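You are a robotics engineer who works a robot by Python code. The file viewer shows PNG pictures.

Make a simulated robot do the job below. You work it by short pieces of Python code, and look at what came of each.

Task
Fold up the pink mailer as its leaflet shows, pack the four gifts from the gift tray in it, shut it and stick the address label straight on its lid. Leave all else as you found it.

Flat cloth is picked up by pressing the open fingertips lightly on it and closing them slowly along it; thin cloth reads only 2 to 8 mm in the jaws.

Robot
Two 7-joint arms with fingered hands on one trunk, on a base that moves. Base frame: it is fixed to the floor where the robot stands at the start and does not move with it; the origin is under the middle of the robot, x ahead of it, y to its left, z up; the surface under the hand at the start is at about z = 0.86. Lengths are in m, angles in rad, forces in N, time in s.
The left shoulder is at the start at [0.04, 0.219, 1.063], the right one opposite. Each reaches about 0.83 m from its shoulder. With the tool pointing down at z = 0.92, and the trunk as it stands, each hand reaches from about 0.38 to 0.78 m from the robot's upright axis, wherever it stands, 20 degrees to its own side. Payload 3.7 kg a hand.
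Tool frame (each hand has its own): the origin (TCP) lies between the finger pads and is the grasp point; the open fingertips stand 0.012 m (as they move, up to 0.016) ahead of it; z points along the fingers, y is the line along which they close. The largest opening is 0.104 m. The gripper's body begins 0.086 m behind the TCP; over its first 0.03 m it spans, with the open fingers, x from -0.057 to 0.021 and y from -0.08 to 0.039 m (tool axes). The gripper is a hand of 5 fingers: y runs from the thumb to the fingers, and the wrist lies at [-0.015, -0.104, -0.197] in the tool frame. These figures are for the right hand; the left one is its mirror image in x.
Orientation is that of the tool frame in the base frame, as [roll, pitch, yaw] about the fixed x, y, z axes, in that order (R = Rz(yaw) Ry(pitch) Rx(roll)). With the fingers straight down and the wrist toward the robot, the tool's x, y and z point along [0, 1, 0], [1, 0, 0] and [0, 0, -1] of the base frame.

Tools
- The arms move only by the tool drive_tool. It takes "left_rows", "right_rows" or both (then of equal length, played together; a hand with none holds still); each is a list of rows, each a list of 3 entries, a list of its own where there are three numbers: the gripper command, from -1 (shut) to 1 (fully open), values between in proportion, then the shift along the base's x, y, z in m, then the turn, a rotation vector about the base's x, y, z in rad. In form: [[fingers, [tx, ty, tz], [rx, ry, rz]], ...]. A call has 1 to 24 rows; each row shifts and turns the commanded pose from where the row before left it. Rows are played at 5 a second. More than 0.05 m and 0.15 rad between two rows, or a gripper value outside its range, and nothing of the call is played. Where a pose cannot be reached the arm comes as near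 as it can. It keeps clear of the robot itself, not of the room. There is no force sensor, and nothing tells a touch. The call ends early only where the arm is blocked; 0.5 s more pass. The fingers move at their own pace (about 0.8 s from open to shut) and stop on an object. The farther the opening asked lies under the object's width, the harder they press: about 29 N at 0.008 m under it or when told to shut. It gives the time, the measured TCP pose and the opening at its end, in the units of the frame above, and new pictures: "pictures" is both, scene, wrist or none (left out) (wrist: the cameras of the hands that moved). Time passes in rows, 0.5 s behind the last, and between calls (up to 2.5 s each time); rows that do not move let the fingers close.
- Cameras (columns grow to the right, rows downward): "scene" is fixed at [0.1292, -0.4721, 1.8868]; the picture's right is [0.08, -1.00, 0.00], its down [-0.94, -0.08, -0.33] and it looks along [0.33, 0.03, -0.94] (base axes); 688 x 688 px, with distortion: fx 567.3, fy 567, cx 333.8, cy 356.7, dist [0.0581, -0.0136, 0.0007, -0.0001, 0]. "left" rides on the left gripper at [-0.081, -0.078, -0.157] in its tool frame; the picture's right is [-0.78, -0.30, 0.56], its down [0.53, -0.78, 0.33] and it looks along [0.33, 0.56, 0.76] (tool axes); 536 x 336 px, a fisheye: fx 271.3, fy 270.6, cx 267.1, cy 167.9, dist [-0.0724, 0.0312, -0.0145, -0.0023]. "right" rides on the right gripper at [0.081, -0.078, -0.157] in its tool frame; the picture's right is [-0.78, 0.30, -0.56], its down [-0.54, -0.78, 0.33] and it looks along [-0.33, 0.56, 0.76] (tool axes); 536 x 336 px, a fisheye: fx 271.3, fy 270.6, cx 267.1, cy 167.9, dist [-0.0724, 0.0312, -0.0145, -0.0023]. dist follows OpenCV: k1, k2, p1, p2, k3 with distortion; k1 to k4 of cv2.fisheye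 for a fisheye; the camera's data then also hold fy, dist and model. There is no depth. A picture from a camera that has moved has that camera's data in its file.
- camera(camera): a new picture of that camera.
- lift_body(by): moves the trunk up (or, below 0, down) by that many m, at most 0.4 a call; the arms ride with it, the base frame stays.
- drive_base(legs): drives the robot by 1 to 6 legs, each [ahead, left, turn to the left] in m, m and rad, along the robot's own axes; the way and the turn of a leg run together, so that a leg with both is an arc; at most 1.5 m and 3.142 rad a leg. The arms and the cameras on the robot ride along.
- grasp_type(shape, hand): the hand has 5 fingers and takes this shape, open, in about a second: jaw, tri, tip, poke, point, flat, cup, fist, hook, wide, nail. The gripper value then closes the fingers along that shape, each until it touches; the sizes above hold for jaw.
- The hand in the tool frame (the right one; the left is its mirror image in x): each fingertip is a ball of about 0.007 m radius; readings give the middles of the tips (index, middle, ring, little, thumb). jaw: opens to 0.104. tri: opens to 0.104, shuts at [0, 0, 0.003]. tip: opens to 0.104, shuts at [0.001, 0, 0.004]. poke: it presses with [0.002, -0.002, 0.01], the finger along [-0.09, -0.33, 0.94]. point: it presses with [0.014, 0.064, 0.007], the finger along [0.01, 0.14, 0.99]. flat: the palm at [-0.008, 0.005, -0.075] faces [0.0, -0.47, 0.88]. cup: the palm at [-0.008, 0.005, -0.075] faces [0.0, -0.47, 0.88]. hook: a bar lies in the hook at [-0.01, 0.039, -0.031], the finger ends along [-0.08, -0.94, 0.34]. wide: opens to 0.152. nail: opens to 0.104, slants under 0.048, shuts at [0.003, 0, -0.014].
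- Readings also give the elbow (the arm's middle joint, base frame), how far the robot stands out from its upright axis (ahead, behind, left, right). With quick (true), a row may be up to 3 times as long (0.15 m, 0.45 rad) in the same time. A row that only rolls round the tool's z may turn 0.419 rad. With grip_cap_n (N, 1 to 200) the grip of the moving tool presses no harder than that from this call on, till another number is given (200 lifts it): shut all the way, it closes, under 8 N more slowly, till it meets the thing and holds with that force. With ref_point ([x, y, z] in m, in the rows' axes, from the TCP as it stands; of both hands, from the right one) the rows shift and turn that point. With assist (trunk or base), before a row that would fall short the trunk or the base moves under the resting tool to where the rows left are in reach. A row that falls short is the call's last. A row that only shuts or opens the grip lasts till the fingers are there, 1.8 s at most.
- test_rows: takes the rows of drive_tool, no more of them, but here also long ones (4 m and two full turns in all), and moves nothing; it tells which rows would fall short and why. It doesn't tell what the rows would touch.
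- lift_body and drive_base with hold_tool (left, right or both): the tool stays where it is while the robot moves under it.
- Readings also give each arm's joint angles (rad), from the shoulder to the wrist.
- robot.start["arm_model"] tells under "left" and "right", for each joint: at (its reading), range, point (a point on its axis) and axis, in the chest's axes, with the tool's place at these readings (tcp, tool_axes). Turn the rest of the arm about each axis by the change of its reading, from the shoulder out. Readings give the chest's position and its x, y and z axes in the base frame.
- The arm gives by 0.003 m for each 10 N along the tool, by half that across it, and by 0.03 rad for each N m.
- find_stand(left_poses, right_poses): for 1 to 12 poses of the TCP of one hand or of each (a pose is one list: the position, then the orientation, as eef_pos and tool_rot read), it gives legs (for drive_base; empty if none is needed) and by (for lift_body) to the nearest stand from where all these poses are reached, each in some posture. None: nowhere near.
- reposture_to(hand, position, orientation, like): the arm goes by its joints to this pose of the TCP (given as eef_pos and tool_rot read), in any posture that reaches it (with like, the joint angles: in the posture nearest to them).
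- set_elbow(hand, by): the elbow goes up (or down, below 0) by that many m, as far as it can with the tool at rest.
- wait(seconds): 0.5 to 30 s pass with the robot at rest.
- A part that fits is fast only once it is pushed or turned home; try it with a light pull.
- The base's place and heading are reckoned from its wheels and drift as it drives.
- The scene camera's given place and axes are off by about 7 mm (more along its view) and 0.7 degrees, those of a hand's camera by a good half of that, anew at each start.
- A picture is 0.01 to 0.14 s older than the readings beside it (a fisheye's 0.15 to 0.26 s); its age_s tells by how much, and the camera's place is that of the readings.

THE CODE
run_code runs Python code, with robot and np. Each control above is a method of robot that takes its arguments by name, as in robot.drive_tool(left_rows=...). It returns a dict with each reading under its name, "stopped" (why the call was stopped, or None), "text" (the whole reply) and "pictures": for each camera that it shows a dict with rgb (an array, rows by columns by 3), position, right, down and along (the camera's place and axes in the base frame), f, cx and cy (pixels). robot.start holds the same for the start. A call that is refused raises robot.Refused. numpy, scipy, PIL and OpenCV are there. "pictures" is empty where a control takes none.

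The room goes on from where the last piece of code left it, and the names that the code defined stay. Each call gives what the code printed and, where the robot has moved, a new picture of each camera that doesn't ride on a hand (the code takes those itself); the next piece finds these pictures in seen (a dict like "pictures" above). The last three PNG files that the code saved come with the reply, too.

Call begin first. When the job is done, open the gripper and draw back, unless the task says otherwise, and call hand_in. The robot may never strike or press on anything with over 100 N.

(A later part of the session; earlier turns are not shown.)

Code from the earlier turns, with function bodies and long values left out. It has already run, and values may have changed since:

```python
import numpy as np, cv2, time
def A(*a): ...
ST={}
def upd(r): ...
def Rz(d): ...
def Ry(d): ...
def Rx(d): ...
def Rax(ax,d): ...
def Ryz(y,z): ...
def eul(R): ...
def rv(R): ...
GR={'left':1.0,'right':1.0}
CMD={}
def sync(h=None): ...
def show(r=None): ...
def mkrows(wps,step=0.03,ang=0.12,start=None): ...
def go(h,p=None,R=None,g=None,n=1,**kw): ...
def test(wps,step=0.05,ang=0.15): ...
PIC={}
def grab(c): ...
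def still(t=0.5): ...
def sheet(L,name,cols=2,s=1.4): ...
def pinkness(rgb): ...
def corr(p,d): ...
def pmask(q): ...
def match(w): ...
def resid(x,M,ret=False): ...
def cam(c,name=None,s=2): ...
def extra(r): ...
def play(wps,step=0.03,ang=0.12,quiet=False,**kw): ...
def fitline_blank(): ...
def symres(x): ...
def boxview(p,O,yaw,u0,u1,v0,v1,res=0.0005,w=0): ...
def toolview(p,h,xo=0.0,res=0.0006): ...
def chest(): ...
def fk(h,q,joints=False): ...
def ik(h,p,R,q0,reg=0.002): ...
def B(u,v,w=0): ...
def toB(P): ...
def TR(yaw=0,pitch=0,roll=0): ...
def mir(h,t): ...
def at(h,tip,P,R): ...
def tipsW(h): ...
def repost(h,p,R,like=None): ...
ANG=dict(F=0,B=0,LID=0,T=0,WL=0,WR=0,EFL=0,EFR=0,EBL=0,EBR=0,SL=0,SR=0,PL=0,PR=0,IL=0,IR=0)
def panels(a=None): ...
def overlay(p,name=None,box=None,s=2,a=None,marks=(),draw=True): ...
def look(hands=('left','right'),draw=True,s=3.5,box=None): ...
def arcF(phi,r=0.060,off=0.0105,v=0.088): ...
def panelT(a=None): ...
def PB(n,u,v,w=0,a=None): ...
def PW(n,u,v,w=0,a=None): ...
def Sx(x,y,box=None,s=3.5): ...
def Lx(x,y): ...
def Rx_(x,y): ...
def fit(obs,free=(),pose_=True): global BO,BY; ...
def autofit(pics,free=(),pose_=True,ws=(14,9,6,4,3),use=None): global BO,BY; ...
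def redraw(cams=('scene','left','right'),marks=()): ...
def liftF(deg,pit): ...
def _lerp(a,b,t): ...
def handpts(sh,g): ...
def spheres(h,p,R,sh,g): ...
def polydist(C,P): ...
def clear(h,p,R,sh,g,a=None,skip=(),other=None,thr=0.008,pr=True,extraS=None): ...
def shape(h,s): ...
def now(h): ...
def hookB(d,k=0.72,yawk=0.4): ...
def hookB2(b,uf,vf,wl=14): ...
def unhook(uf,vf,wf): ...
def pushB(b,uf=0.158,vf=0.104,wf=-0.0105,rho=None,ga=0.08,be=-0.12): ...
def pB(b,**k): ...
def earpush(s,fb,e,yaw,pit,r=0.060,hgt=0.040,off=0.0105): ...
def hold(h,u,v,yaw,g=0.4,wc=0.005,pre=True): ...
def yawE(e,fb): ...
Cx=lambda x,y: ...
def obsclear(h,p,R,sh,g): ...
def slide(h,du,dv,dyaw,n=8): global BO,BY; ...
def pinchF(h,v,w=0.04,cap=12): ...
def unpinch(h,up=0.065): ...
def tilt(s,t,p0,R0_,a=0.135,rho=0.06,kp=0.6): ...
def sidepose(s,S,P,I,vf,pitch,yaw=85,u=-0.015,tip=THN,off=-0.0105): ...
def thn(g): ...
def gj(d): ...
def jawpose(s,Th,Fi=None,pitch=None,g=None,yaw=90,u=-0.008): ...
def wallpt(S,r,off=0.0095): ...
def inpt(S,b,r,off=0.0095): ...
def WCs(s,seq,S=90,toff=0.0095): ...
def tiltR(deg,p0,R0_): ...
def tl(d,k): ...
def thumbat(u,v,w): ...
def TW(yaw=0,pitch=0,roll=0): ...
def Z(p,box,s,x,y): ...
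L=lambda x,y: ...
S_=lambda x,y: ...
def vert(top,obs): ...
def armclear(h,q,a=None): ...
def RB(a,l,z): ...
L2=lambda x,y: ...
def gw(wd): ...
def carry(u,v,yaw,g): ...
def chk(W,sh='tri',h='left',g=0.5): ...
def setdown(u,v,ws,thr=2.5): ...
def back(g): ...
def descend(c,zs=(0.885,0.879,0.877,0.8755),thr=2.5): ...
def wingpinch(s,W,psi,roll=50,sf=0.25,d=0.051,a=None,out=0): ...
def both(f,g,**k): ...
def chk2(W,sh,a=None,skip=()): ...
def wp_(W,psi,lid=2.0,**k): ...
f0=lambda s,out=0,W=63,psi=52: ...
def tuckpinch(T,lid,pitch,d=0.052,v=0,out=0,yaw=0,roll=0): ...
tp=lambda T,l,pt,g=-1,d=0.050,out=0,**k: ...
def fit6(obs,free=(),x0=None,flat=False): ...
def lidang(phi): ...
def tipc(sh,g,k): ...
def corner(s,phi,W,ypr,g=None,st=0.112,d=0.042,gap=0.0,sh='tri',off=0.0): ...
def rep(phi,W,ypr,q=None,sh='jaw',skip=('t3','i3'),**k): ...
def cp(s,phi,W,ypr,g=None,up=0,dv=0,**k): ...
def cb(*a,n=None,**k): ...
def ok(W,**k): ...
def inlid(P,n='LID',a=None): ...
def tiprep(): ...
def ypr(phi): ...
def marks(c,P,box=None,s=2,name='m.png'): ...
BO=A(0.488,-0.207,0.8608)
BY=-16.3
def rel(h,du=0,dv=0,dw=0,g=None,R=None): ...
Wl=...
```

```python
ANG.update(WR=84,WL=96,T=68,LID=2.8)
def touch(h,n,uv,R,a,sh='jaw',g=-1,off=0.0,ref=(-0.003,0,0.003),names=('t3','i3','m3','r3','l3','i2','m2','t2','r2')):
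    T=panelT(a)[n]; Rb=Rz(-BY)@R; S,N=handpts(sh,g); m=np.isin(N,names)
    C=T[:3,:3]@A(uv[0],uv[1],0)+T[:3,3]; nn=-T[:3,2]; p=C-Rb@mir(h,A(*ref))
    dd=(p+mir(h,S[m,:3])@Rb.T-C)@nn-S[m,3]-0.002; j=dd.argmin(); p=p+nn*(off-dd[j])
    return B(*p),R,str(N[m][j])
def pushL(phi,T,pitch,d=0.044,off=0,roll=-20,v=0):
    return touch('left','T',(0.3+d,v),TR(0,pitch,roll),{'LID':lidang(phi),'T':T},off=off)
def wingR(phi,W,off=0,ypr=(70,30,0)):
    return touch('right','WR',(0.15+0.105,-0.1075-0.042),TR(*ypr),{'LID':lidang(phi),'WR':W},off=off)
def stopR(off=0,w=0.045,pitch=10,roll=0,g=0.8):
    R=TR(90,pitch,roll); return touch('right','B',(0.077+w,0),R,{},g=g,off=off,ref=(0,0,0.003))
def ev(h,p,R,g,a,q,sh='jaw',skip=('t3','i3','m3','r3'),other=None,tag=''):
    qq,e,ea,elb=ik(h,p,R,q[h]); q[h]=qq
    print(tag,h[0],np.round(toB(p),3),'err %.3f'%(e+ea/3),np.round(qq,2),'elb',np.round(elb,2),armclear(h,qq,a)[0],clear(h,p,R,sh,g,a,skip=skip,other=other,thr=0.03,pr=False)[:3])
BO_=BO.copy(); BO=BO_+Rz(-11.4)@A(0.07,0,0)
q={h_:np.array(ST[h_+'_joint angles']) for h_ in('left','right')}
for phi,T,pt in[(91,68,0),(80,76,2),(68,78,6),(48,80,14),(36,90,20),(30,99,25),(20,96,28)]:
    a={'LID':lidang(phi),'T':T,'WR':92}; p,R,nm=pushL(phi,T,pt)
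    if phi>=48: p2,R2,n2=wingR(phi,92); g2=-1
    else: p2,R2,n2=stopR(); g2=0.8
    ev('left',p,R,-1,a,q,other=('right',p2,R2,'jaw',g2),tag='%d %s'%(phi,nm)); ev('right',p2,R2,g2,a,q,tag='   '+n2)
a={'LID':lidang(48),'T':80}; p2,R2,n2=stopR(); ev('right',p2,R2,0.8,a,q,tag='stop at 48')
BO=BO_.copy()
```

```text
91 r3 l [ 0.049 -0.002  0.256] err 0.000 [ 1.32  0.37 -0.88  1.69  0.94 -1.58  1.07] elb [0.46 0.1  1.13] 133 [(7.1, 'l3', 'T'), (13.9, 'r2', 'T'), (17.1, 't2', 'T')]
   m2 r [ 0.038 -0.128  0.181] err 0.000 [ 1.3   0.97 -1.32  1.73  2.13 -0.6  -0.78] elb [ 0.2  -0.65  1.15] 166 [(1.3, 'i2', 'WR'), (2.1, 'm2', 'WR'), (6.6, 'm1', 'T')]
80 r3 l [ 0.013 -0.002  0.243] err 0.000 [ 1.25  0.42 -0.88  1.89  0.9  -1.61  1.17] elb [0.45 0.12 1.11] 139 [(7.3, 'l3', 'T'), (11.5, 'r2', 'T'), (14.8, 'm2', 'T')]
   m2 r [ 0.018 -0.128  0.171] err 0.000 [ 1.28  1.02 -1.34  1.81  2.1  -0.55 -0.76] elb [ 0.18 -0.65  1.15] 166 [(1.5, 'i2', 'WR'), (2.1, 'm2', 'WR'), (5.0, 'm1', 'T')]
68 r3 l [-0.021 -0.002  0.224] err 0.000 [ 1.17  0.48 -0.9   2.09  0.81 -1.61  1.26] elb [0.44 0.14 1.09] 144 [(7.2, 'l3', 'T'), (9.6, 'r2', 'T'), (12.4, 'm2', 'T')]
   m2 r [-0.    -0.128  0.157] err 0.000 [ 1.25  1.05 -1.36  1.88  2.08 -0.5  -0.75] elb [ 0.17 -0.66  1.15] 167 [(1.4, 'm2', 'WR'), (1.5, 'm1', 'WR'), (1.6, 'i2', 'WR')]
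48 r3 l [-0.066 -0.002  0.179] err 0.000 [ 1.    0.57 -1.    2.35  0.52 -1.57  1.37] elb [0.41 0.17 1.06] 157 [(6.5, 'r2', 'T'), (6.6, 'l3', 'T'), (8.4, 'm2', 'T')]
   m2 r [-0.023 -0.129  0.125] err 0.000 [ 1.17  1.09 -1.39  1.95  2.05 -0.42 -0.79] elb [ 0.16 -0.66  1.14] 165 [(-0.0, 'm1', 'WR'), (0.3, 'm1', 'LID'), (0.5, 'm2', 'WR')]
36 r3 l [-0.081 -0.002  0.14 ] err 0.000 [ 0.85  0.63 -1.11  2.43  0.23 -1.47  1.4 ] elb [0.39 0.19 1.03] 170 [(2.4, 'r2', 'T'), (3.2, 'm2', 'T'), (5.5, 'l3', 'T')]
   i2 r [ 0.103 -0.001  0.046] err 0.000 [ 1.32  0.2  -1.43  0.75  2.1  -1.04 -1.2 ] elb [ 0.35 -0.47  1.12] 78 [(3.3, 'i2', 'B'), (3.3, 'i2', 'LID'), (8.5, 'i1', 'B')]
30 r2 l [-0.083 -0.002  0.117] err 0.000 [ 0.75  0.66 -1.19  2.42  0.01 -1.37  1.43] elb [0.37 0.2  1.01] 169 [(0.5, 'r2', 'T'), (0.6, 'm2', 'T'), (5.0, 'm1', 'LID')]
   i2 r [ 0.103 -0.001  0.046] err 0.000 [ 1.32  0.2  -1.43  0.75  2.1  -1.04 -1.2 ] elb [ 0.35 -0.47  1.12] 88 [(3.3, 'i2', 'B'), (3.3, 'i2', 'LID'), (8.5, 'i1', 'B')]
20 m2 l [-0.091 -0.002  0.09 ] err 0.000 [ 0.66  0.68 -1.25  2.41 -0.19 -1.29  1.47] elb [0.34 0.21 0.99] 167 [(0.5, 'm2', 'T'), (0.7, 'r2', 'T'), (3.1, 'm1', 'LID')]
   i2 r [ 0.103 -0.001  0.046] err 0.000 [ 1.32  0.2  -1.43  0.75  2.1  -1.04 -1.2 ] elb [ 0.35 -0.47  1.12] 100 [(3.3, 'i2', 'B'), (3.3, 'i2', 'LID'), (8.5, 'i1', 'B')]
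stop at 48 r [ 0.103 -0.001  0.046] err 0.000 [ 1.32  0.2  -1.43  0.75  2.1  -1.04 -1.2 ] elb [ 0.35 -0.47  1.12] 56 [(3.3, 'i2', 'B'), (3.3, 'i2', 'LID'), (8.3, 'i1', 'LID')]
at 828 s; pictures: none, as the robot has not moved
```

```python
GL=0.6
def pushL(phi,T,pitch,d=0.044,off=0,roll=-15,v=0):
    a={'LID':lidang(phi),'T':T}; R=TR(0,pitch,roll)
    C=PB('T',0.3+d,v,-0.002-0.0075-off,a); return B(*C)-R@mir('left',tipc('jaw',GL,'t')),R,GL
def wingR(phi,W,off=0,ypr=(75,25,0),g=0.6,st=0.105,d=0.045):
    a={'LID':lidang(phi),'WR':W}; R=TR(*ypr)
    C=PB('WR',0.15+st,-0.1075-d,-0.002-0.0075-off,a); return B(*C)-R@tipc('jaw',g,'i'),R,g
def stopR(off=0,w=0.05,pitch=0,roll=0,g=0.6,yaw=90):
    R=TR(yaw,pitch,roll); p,R,nm=touch('right','B',(0.077+w,0),R,{},g=g,off=off,ref=(0,0,0.003)); return p,R,g
BO=BO_+Rz(-11.4)@A(0.05,0,0)
q={h_:np.array(ST[h_+'_joint angles']) for h_ in('left','right')}
for phi,T,pt in[(91,68,5),(80,76,5),(68,78,7),(48,80,12),(36,90,15),(30,99,17),(20,96,18)]:
    a={'LID':lidang(phi),'T':T,'WR':92}; p,R,g=pushL(phi,T,pt)
    p2,R2,g2=wingR(phi,92,ypr=(75,45,0)) if phi>=48 else stopR(yaw=83)
    ev('left',p,R,g,a,q,other=('right',p2,R2,'jaw',g2),tag='%d'%phi,skip=('t3',)); ev('right',p2,R2,g2,a,q,tag='   ',skip=())
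a={'LID':lidang(48),'T':80}; p2,R2,g2=stopR(yaw=83); ev('right',p2,R2,g2,a,q,tag='stop at 48',skip=('t3','i3','t2','i2'))
BO=BO_.copy()
```

```text
91 l [0.097 0.001 0.255] err 0.000 [ 1.34  0.33 -0.92  1.62  0.83 -1.54  1.01] elb [0.46 0.09 1.14] 111 [(16.8, 't2', 'T')]
    r [ 0.035 -0.152  0.147] err 0.000 [ 0.75  0.97 -0.84  1.68  2.45 -0.72 -1.33] elb [ 0.15 -0.64  1.07] 204 [(0.5, 'i3', 'WR'), (3.5, 'm3', 'WR'), (4.9, 'i2', 'WR')]
80 l [0.062 0.001 0.24 ] err 0.000 [ 1.28  0.38 -0.93  1.79  0.82 -1.59  1.09] elb [0.45 0.11 1.12] 115 [(18.1, 't2', 'T')]
    r [ 0.016 -0.152  0.137] err 0.000 [ 0.69  1.01 -0.82  1.75  2.47 -0.69 -1.36] elb [ 0.13 -0.64  1.07] 204 [(0.5, 'i3', 'WR'), (3.5, 'm3', 'WR'), (4.9, 'i2', 'WR')]
68 l [0.03  0.001 0.222] err 0.000 [ 1.22  0.43 -0.94  1.96  0.76 -1.61  1.18] elb [0.45 0.12 1.1 ] 119 [(17.9, 't2', 'T')]
    r [-0.003 -0.152  0.122] err 0.000 [ 0.61  1.03 -0.81  1.8   2.49 -0.65 -1.42] elb [ 0.12 -0.65  1.06] 204 [(0.5, 'i3', 'WR'), (3.5, 'm3', 'WR'), (4.8, 'i2', 'WR')]
48 l [-0.012  0.001  0.182] err 0.000 [ 1.08  0.5  -1.01  2.2   0.57 -1.6   1.29] elb [0.43 0.15 1.07] 130 [(16.1, 't2', 'T')]
    r [-0.025 -0.152  0.089] err 0.000 [ 0.48  1.04 -0.78  1.83  2.51 -0.63 -1.53] elb [ 0.1  -0.64  1.05] 202 [(0.5, 'i3', 'WR'), (3.6, 'm3', 'WR'), (4.6, 'i2', 'WR')]
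36 l [-0.025  0.001  0.146] err 0.000 [ 0.98  0.55 -1.09  2.27  0.4  -1.54  1.33] elb [0.41 0.16 1.05] 131 [(12.4, 't2', 'T'), (20.7, 'm3', 'LID'), (21.2, 'r3', 'LID')]
    r [0.102 0.    0.051] err 0.000 [ 1.33  0.25 -1.41  1.01  1.75 -1.02 -0.75] elb [ 0.35 -0.48  1.13] 80 [(3.3, 't2', 'B'), (3.4, 't2', 'LID'), (3.8, 't3', 'B')]
30 l [-0.026  0.001  0.127] err 0.000 [ 0.93  0.56 -1.13  2.27  0.3  -1.48  1.35] elb [0.4  0.17 1.04] 125 [(9.0, 't2', 'T'), (15.0, 'm3', 'LID'), (15.5, 'r3', 'LID')]
    r [0.102 0.    0.051] err 0.000 [ 1.33  0.25 -1.41  1.    1.75 -1.02 -0.75] elb [ 0.35 -0.48  1.13] 93 [(3.3, 't2', 'B'), (3.4, 't2', 'LID'), (3.8, 't3', 'B')]
20 l [-0.032  0.001  0.101] err 0.000 [ 0.86  0.58 -1.18  2.27  0.2  -1.43  1.37] elb [0.39 0.18 1.02] 123 [(3.4, 'm3', 'LID'), (3.6, 'r3', 'LID'), (6.9, 'i3', 'LID')]
    r [0.102 0.    0.051] err 0.000 [ 1.33  0.25 -1.41  1.    1.75 -1.02 -0.75] elb [ 0.35 -0.48  1.13] 111 [(3.3, 't2', 'B'), (3.4, 't2', 'LID'), (3.8, 't3', 'B')]
stop at 48 r [0.102 0.    0.051] err 0.000 [ 1.33  0.25 -1.41  1.    1.75 -1.02 -0.75] elb [ 0.35 -0.48  1.13] 54 [(10.4, 'i1', 'B'), (10.4, 'i1', 'LID'), (15.9, 't1', 'LID')]
at 828 s; pictures: none, as the robot has not moved
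```

```python
def wingR(phi,W,off=0,ypr=(20,10,25),g=0.5,st=0.105,d=0.045):
    a={'LID':lidang(phi),'WR':W}; R=TR(*ypr)
    C=PB('WR',0.15+st,-0.1075-d,-0.002-0.0075-off,a); return B(*C)-R@tipc('jaw',g,'t'),R,g
BO=BO_+Rz(-11.4)@A(0.05,0,0)
q={h_:np.array(ST[h_+'_joint angles']) for h_ in('left','right')}
for phi,T,pt in[(91,68,5),(80,76,5),(68,78,7),(58,79,10),(48,80,12),(42,82,13)]:
    a={'LID':lidang(phi),'T':T,'WR':92}; p,R,g=pushL(phi,T,pt)
    p2,R2,g2=wingR(phi,92)
    ev('right',p2,R2,g2,a,q,tag='%d'%phi,skip=('t3',),other=('left',p,R,'jaw',g))
BO=BO_.copy()
print(min(x[2] for x in obsclear('right',p2-Rz(-11.4)@A(0.05,0,0),R2,'jaw',g2)))
print({k:v for k,v in ST.items() if 'stand' in k or 'base' in k or 'chest' in k})
```

```text
91 r [ 0.082 -0.101  0.189] err 0.000 [ 1.63  0.85 -1.63  1.81  1.28 -0.67  0.96] elb [ 0.24 -0.63  1.21] 116 [(6.7, 't2', 'WR'), (20.0, 't1', 'T'), (21.0, 't0', 'T')]
80 r [ 0.063 -0.101  0.179] err 0.000 [ 1.61  0.88 -1.63  1.89  1.19 -0.67  1.05] elb [ 0.23 -0.63  1.2 ] 119 [(6.6, 't2', 'WR'), (19.6, 't1', 'T'), (20.9, 't1', 'WR')]
68 r [ 0.044 -0.101  0.164] err 0.000 [ 1.57  0.91 -1.63  1.97  1.09 -0.67  1.13] elb [ 0.22 -0.64  1.2 ] 121 [(6.5, 't2', 'WR'), (17.6, 't1', 'WR'), (19.6, 't1', 'T')]
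58 r [ 0.032 -0.101  0.148] err 0.000 [ 1.52  0.93 -1.64  2.02  1.01 -0.67  1.19] elb [ 0.21 -0.64  1.19] 120 [(6.4, 't2', 'WR'), (15.6, 't1', 'WR'), (16.4, 't0', 'LID')]
48 r [ 0.022 -0.101  0.131] err 0.000 [ 1.47  0.94 -1.64  2.05  0.92 -0.66  1.24] elb [ 0.21 -0.64  1.18] 116 [(6.3, 't2', 'WR'), (15.0, 't1', 'WR'), (15.2, 't1', 'LID')]
42 r [ 0.017 -0.101  0.12 ] err 0.000 [ 1.44  0.94 -1.64  2.06  0.87 -0.65  1.27] elb [ 0.21 -0.64  1.17] 114 [(6.2, 't2', 'WR'), (13.9, 'm3', 'LID'), (14.8, 'i3', 'LID')]
183
{'stands out': [0.594, 0.319, 0.527, 0.551], 'chest position': [0.0669, -0.1435, 1.1958], 'chest axes': [[0.9798, -0.1999, -0.0024], [0.1999, 0.9798, 0.0001], [0.0024, -0.0006, 1.0]]}
at 828 s; pictures: none, as the robot has not moved
```

```python
r=upd(robot.drive_base(legs=[[-0.05,0,0]],hold_tool='both')); print(r['stopped'], r['text'][:300]); sync('left'); sync('right')
pl,Rl,gl=pushL(91,68,5,off=0.035); pr_,Rr,gr=wingR(80,84,off=0.035)
Wl=[{'left':rel('left',0,0,0.06,g=GL),'right':rel('right',0,-0.01,0.0,g=gr)},{'left':(pl,Rl,gl),'right':(pr_+A(0,0,0.02),Rr,gr)}]
chk2(Wl,'jaw'); assert ok(Wl)
play(Wl,step=0.025); upd(robot.wait(seconds=0.5))
cam('left');cam('right');cam('scene')
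autofit([PIC['left'],PIC['right'],PIC['scene']],['LID','T'],pose_=True,ws=(6,4,3))
look()
```

```text
None time: 829.5
left_eef_pos: [0.6071, -0.0923, 1.0834]
left_tool_rot: [2.858, 0.251, 0.509]
left_opening: 0.0774
left_shape: jaw
left_fingertips: [[-0.0062, 0.0458, 0.0041], [0.0112, 0.0462, 0.0032], [0.0271, 0.0456, -0.0002], [0.0419, 0.0437, -0.0131], [0.0001, -0.0461, 0.0026]]
left_joint angles: [1.
left hand (23.1, 't3', 'T') arm 134 err 0.0 elbow z 1.11 printer 391
right hand (17.1, 'i3', 'LID') arm 159 err 0.0 elbow z 1.21 printer 195
L [ 0.5923 -0.2377  1.1485] [174.8  14.7  72.6] open 0.0842  err [-1.9 -0.6  0.1] ang 0.3 q [ 1.48  0.34 -1.    1.54  0.94 -1.5   1.01] elb [0.41 0.1  1.18]
R [ 0.5137 -0.3632  1.0611] [168.8 -24.6  98.8] open 0.0785  err [-0.  -1.2  0.6] ang 0.2 q [ 1.76  0.97 -1.76  1.89  1.39 -0.61  0.89] elb [ 0.14 -0.64  1.23]
t 832.1 stopped None
BO [ 0.4868 -0.208   0.8608] BY -16.11 {'LID': 2.4, 'T': 67.3} n 840 med 0.39
at 833 s; pictures: scene, s.png, l.png, r.png
```

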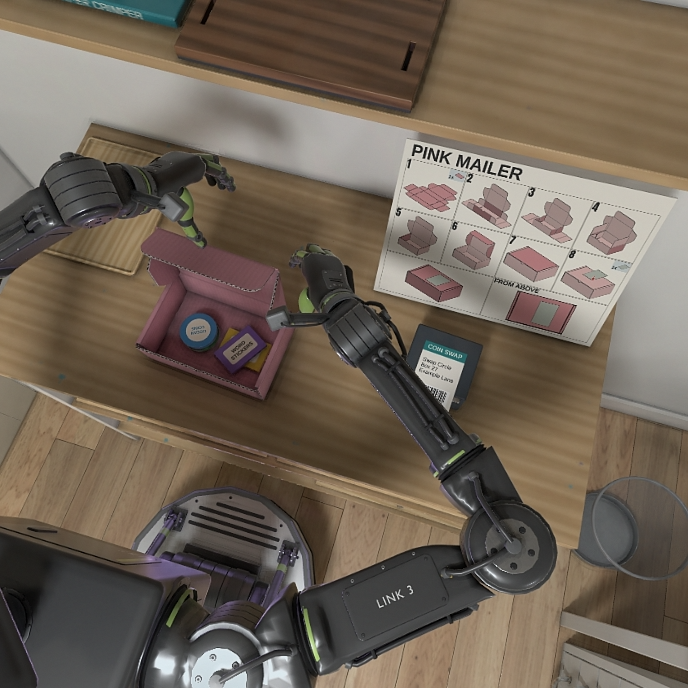

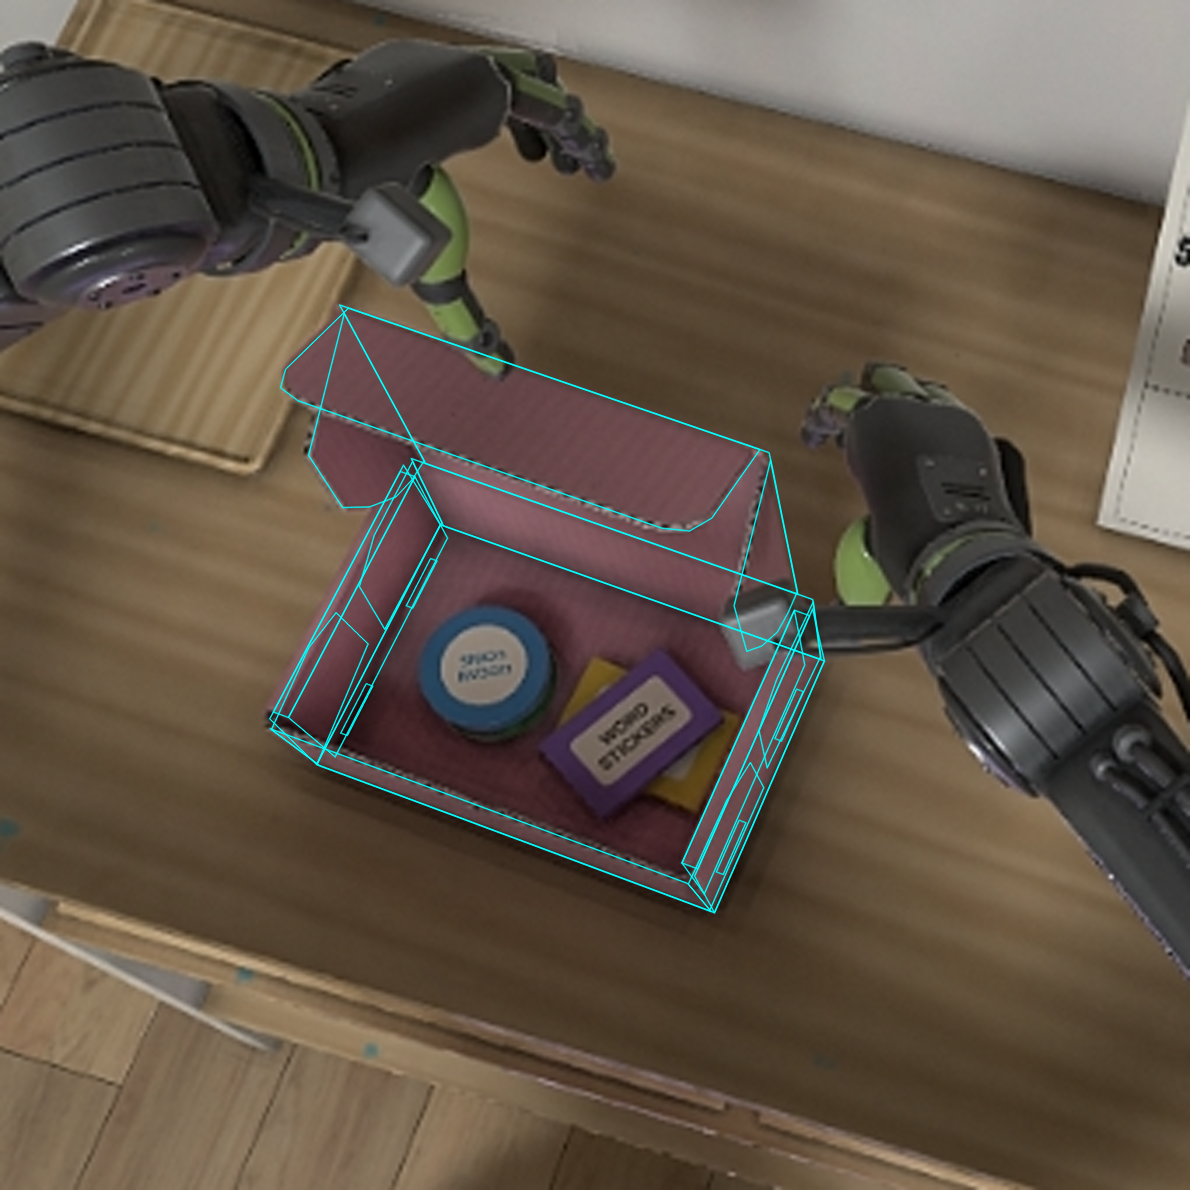

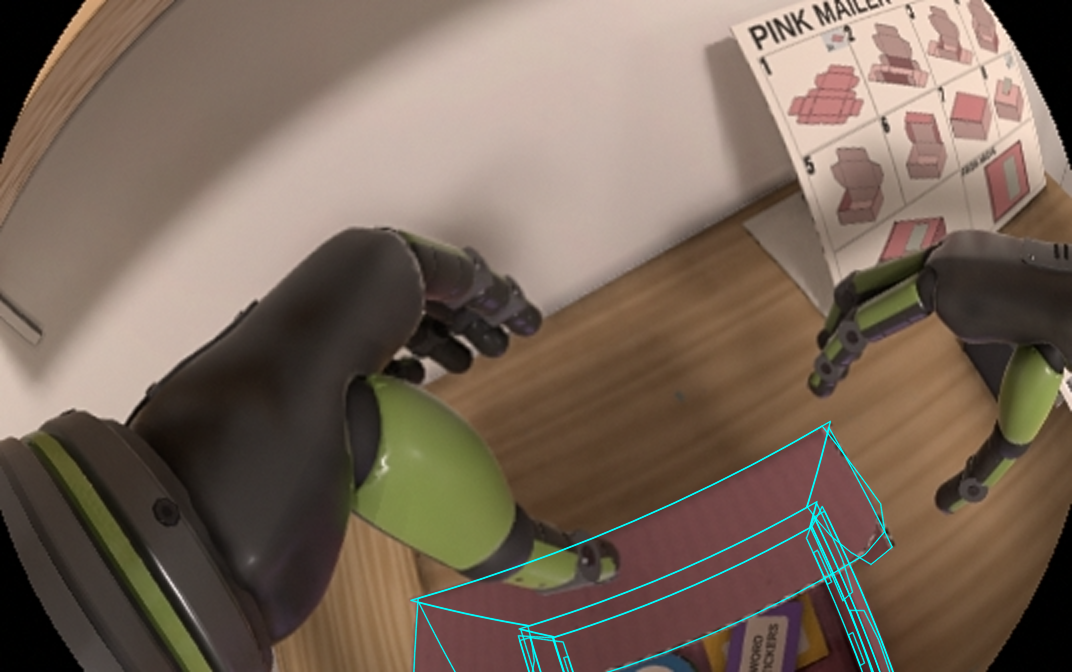

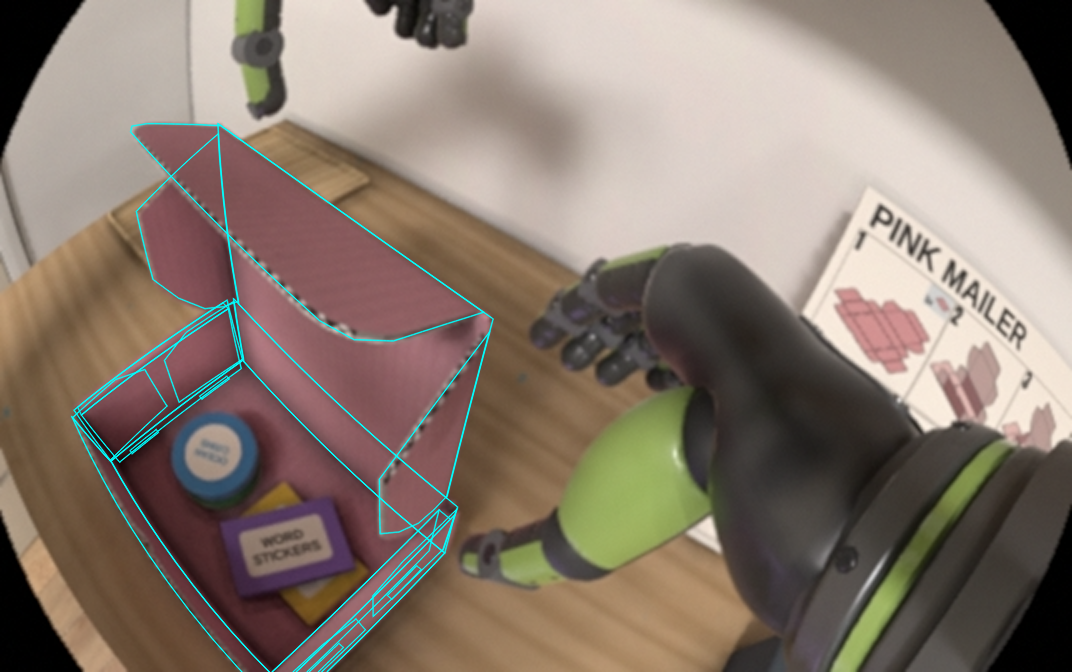

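```python
def sw(phi,T,pt,W=84,offR=0.015,offL=0,d=0.046,n=2,phiR=None):
    return {'left':pushL(phi,T,pt,d=d,off=offL),'right':wingR(phiR or phi,W,off=offR),'n':n}
Wl=[sw(91.5,68,5,offL=0.006,offR=0.03,phiR=80),sw(91,72,5,offR=0.028,phiR=80),sw(87,77,5,offR=0.025,phiR=80),sw(82,79,5,offR=0.02,phiR=80),sw(76,80,6),sw(70,81,7)]
assert ok(Wl)
play(Wl,step=0.008); upd(robot.wait(seconds=0.5))
ANG.update(LID=lidang(70),T=76)
cam('left');cam('right');cam('scene')
autofit([PIC['left'],PIC['right'],PIC['scene']],['LID','T'],pose_=True,ws=(14,9,6,4,3))
def thumbT(): 
    Y=inlid(tipsW('left'),'T')[4]; Z_=inlid(tipsW('right'),'WR')[4]; print('phi %.1f'%(180-ANG['B']-ANG['LID']),'left thumb on tuck d,v,w',np.round(Y-A(.3,0,0),4),'right thumb on wing',np.round([Z_[0]-.15,-Z_[1]-.1075,Z_[2]],4))
thumbT(); look()
```

```text
L [ 0.5168 -0.2181  1.0842] [172.9  14.7  72.1] open 0.0845  err [-1.8 -1.5  0.7] ang 0.2 q [ 1.31  0.47 -1.03  1.96  0.83 -1.55  1.24] elb [0.4  0.14 1.13]
R [ 0.5003 -0.3387  1.0305] [168.7 -24.6  98.8] open 0.0785  err [-1.   0.3  2.2] ang 0.3 q [ 1.7   0.96 -1.77  1.96  1.19 -0.6   1.08] elb [ 0.15 -0.64  1.21]
t 836.5 stopped None
BO [ 0.4864 -0.2076  0.8608] BY -16.24 {'LID': 24.1, 'T': 77.9} n 772 med 0.40
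phi 69.9 left thumb on tuck d,v,w [ 0.0471 -0.001  -0.0076] right thumb on wing [ 0.1066  0.0441 -0.0248]
at 837 s; pictures: scene, s.png, l.png, r.png
```

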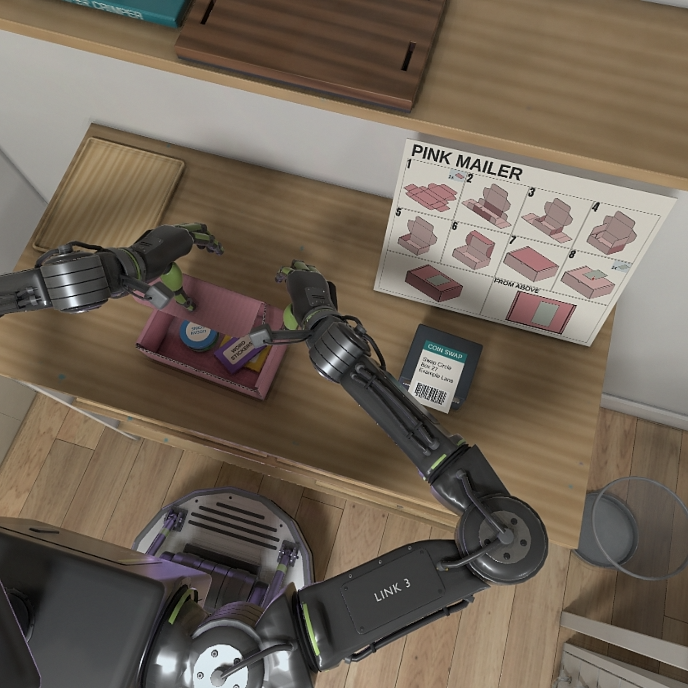

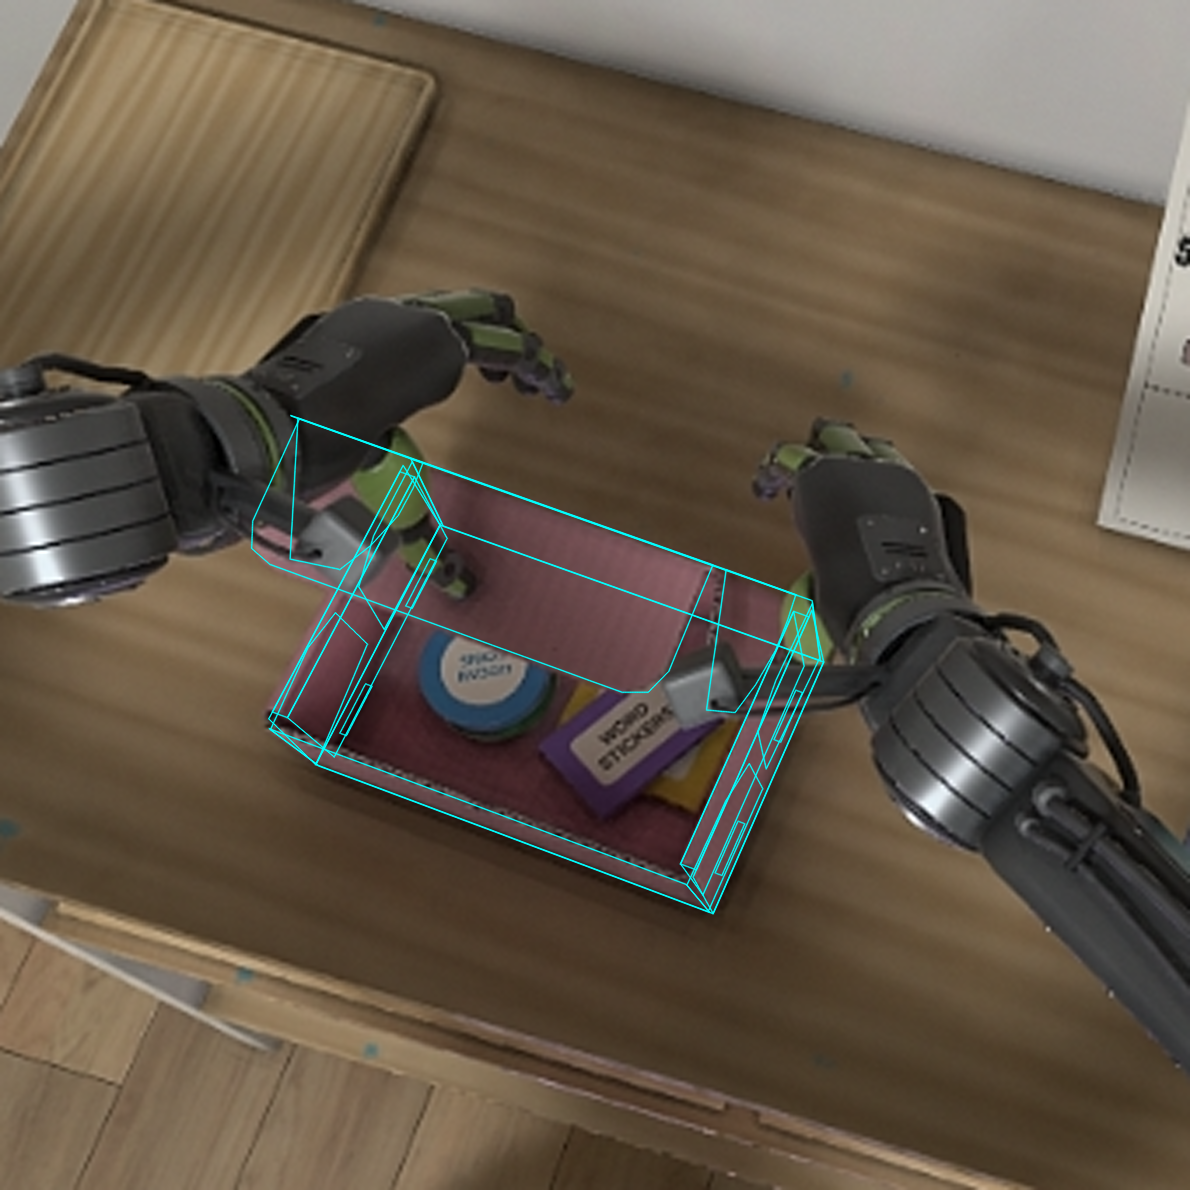

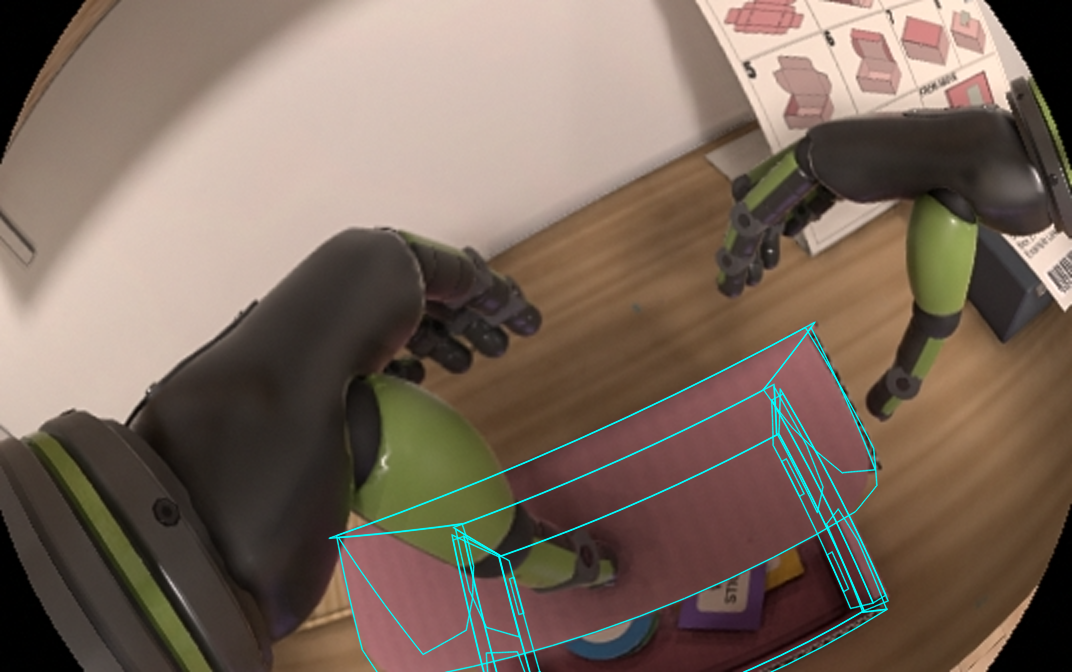

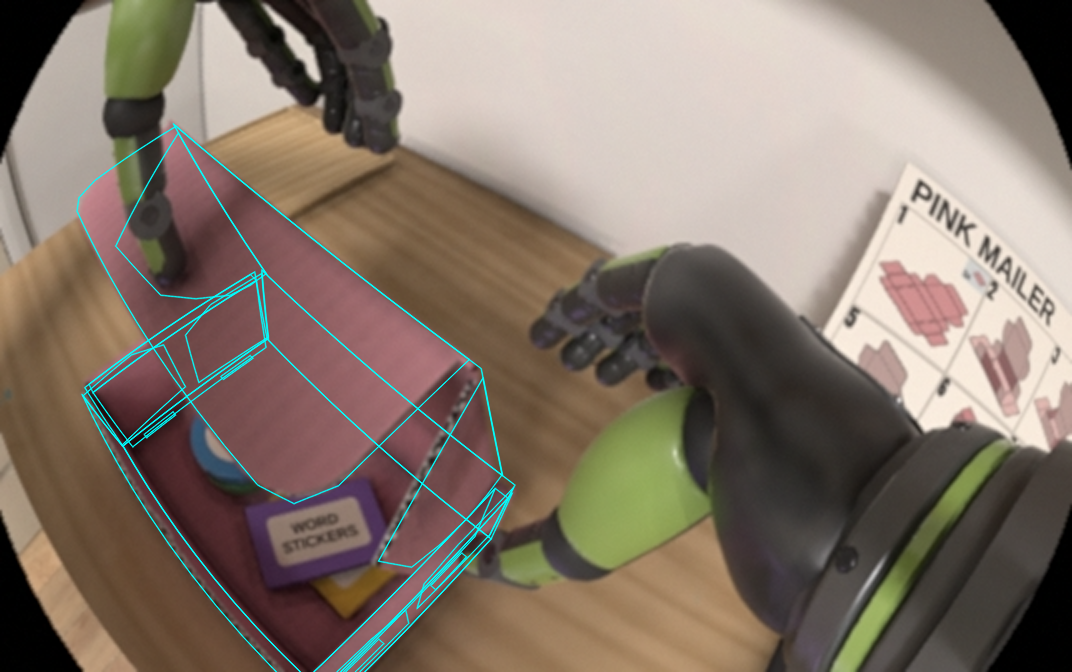

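```python
Wl=[sw(70,81,7,W=86,offR=0.002),sw(69,81,7,W=94,offR=-0.0005,n=3),sw(64,81,8,W=94,offR=-0.0005),sw(59,81,9,W=94,offR=-0.0005),sw(54,81,10,W=94,offR=-0.0005)]
assert ok(Wl)
play(Wl,step=0.006); upd(robot.wait(seconds=0.5))
ANG.update(LID=lidang(54),T=78,WR=92)
cam('left');cam('right');cam('scene')
autofit([PIC['left'],PIC['right'],PIC['scene']],['LID','T'],pose_=True,ws=(9,6,4,3))
thumbT(); look(draw=False)
```

```text
L [ 0.4834 -0.208   1.0545] [169.7  14.6  70.9] open 0.0847  err [-0.6 -1.7  1. ] ang 0.2 q [ 1.22  0.53 -1.08  2.15  0.71 -1.56  1.33] elb [0.39 0.16 1.1 ]
R [ 0.4843 -0.3096  1.0037] [168.9 -24.6  98.7] open 0.0789  err [-0.7  0.3  1.4] ang 0.3 q [ 1.6   0.92 -1.74  2.04  0.96 -0.64  1.28] elb [ 0.17 -0.63  1.2 ]
t 841.1 stopped None
BO [ 0.4877 -0.2086  0.8608] BY -16.54 {'LID': 38.4, 'T': 79.1} n 654 med 0.66
phi 55.6 left thumb on tuck d,v,w [ 0.0518 -0.0013 -0.0077] right thumb on wing [ 0.1048  0.0488 -0.0068]
at 842 s; pictures: scene, s.png, l.png, r.png
```

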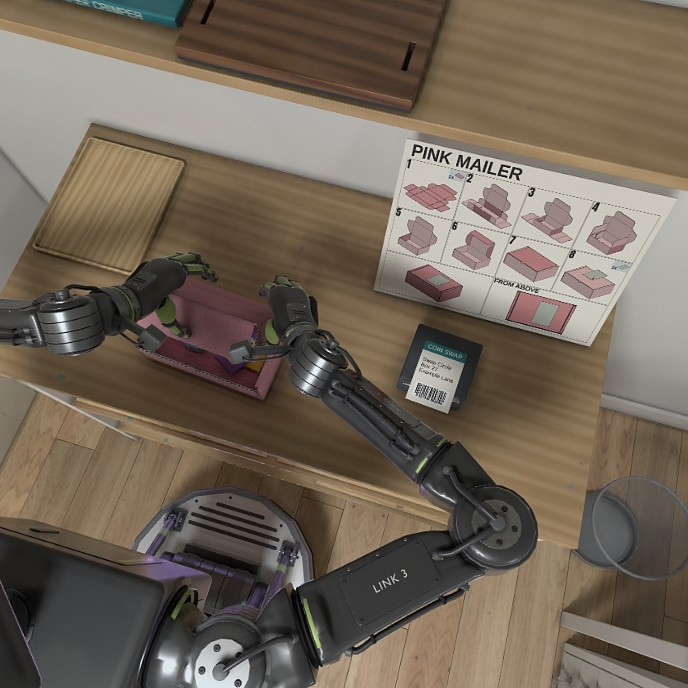

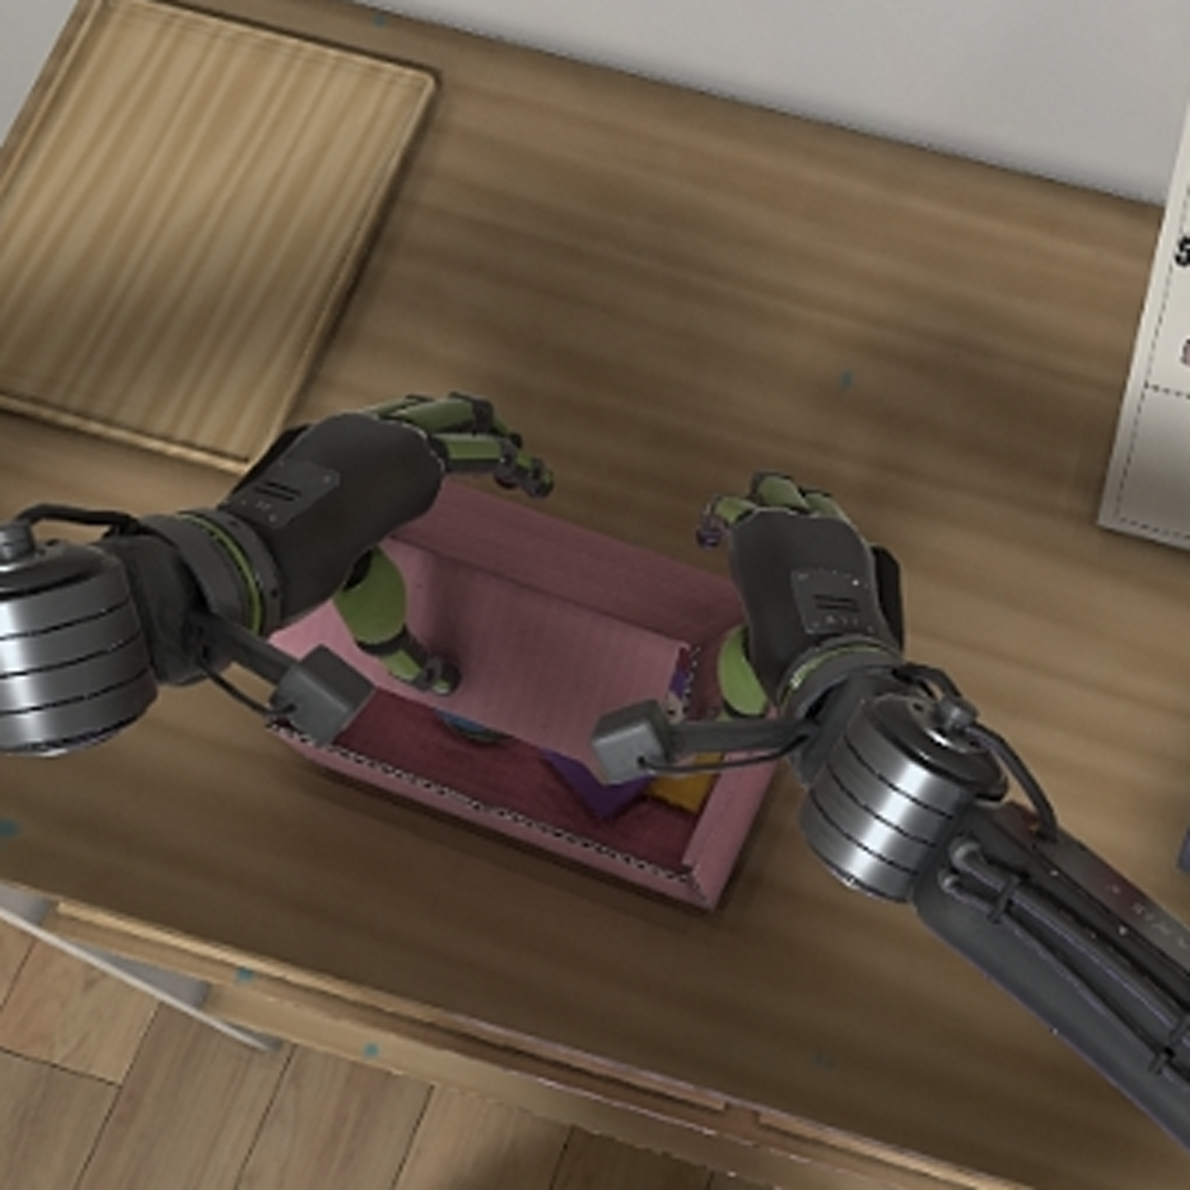

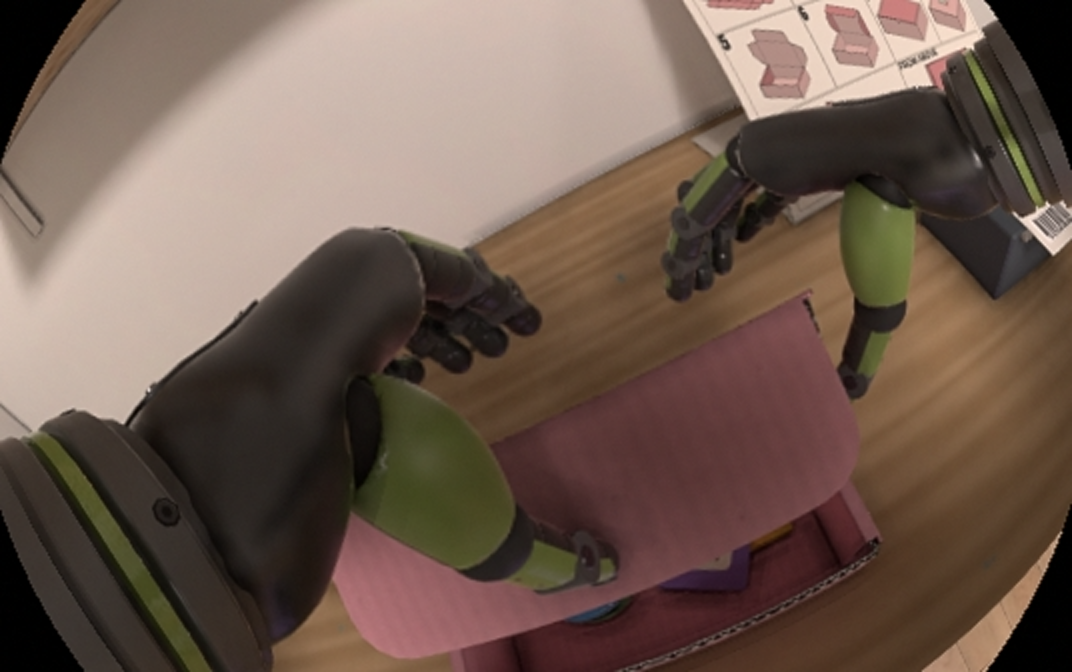

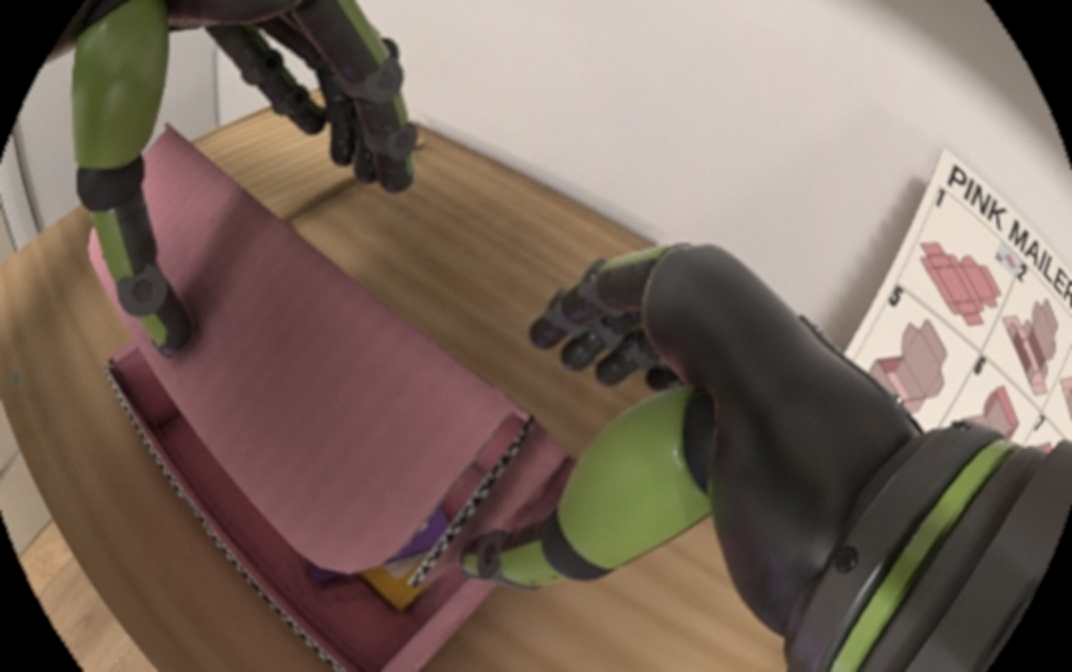

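```python
Wl=[sw(51,82,11,W=94,offR=-0.0005,d=0.048),sw(47,82,12,W=94,offR=-0.0005,d=0.048)]
play(Wl,step=0.006)
Wl=[{'right':rel('right',0,-0.03,0.0)},{'right':(B(0.05,-0.19,0.12),TR(50,10,25),0.5)}]
ANG.update(LID=lidang(48),T=80,WR=90)
chk2(Wl,'jaw'); assert ok(Wl)
play(Wl,step=0.02); upd(robot.wait(seconds=0.5))
cam('left');cam('right');cam('scene')
autofit([PIC['left'],PIC['right'],PIC['scene']],['LID','T'],pose_=True,ws=(9,6,4,3))
thumbT(); look(draw=False)
```

```text
L [ 0.4702 -0.2037  1.0366] [167.8  14.4  70.4] open 0.084  err [-1.6 -0.4  0.4] ang 0.3 q [ 1.17  0.55 -1.11  2.22  0.62 -1.56  1.37] elb [0.38 0.17 1.09]
R [ 0.4785 -0.3105  0.9901] [168.9 -24.7  98.3] open 0.0777  err [-1.2 -1.5  0.3] ang 0.2 q [ 1.56  0.93 -1.73  2.06  0.89 -0.64  1.32] elb [ 0.16 -0.63  1.18]
t 842.9 stopped None
right hand (11.8, 't3', 'WR') arm 125 err 0.0 elbow z 1.15 printer 112
L [ 0.4697 -0.2039  1.0361] [167.8  14.3  70.4] open 0.0814  err [-2.1 -0.6 -0.1] ang 0.4 q [ 1.16  0.56 -1.12  2.22  0.61 -1.55  1.37] elb [0.38 0.17 1.09]
R [ 0.4812 -0.4044  0.9815] [168.8 -24.5 128.3] open 0.0781  err [-0.4  0.6  0.7] ang 0.2 q [ 1.45  0.99 -1.6   1.56  2.26 -0.79 -0.47] elb [ 0.14 -0.64  1.17]
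t 844.8 stopped None
BO [ 0.4837 -0.2072  0.8608] BY -16.10 {'LID': 45.1, 'T': 85.8} n 654 med 0.38
phi 48.9 left thumb on tuck d,v,w [ 0.0508 -0.0014 -0.0092] right thumb on wing [ 0.0669  0.0213 -0.1169]
at 845 s; pictures: scene, s.png, l.png, r.png
```

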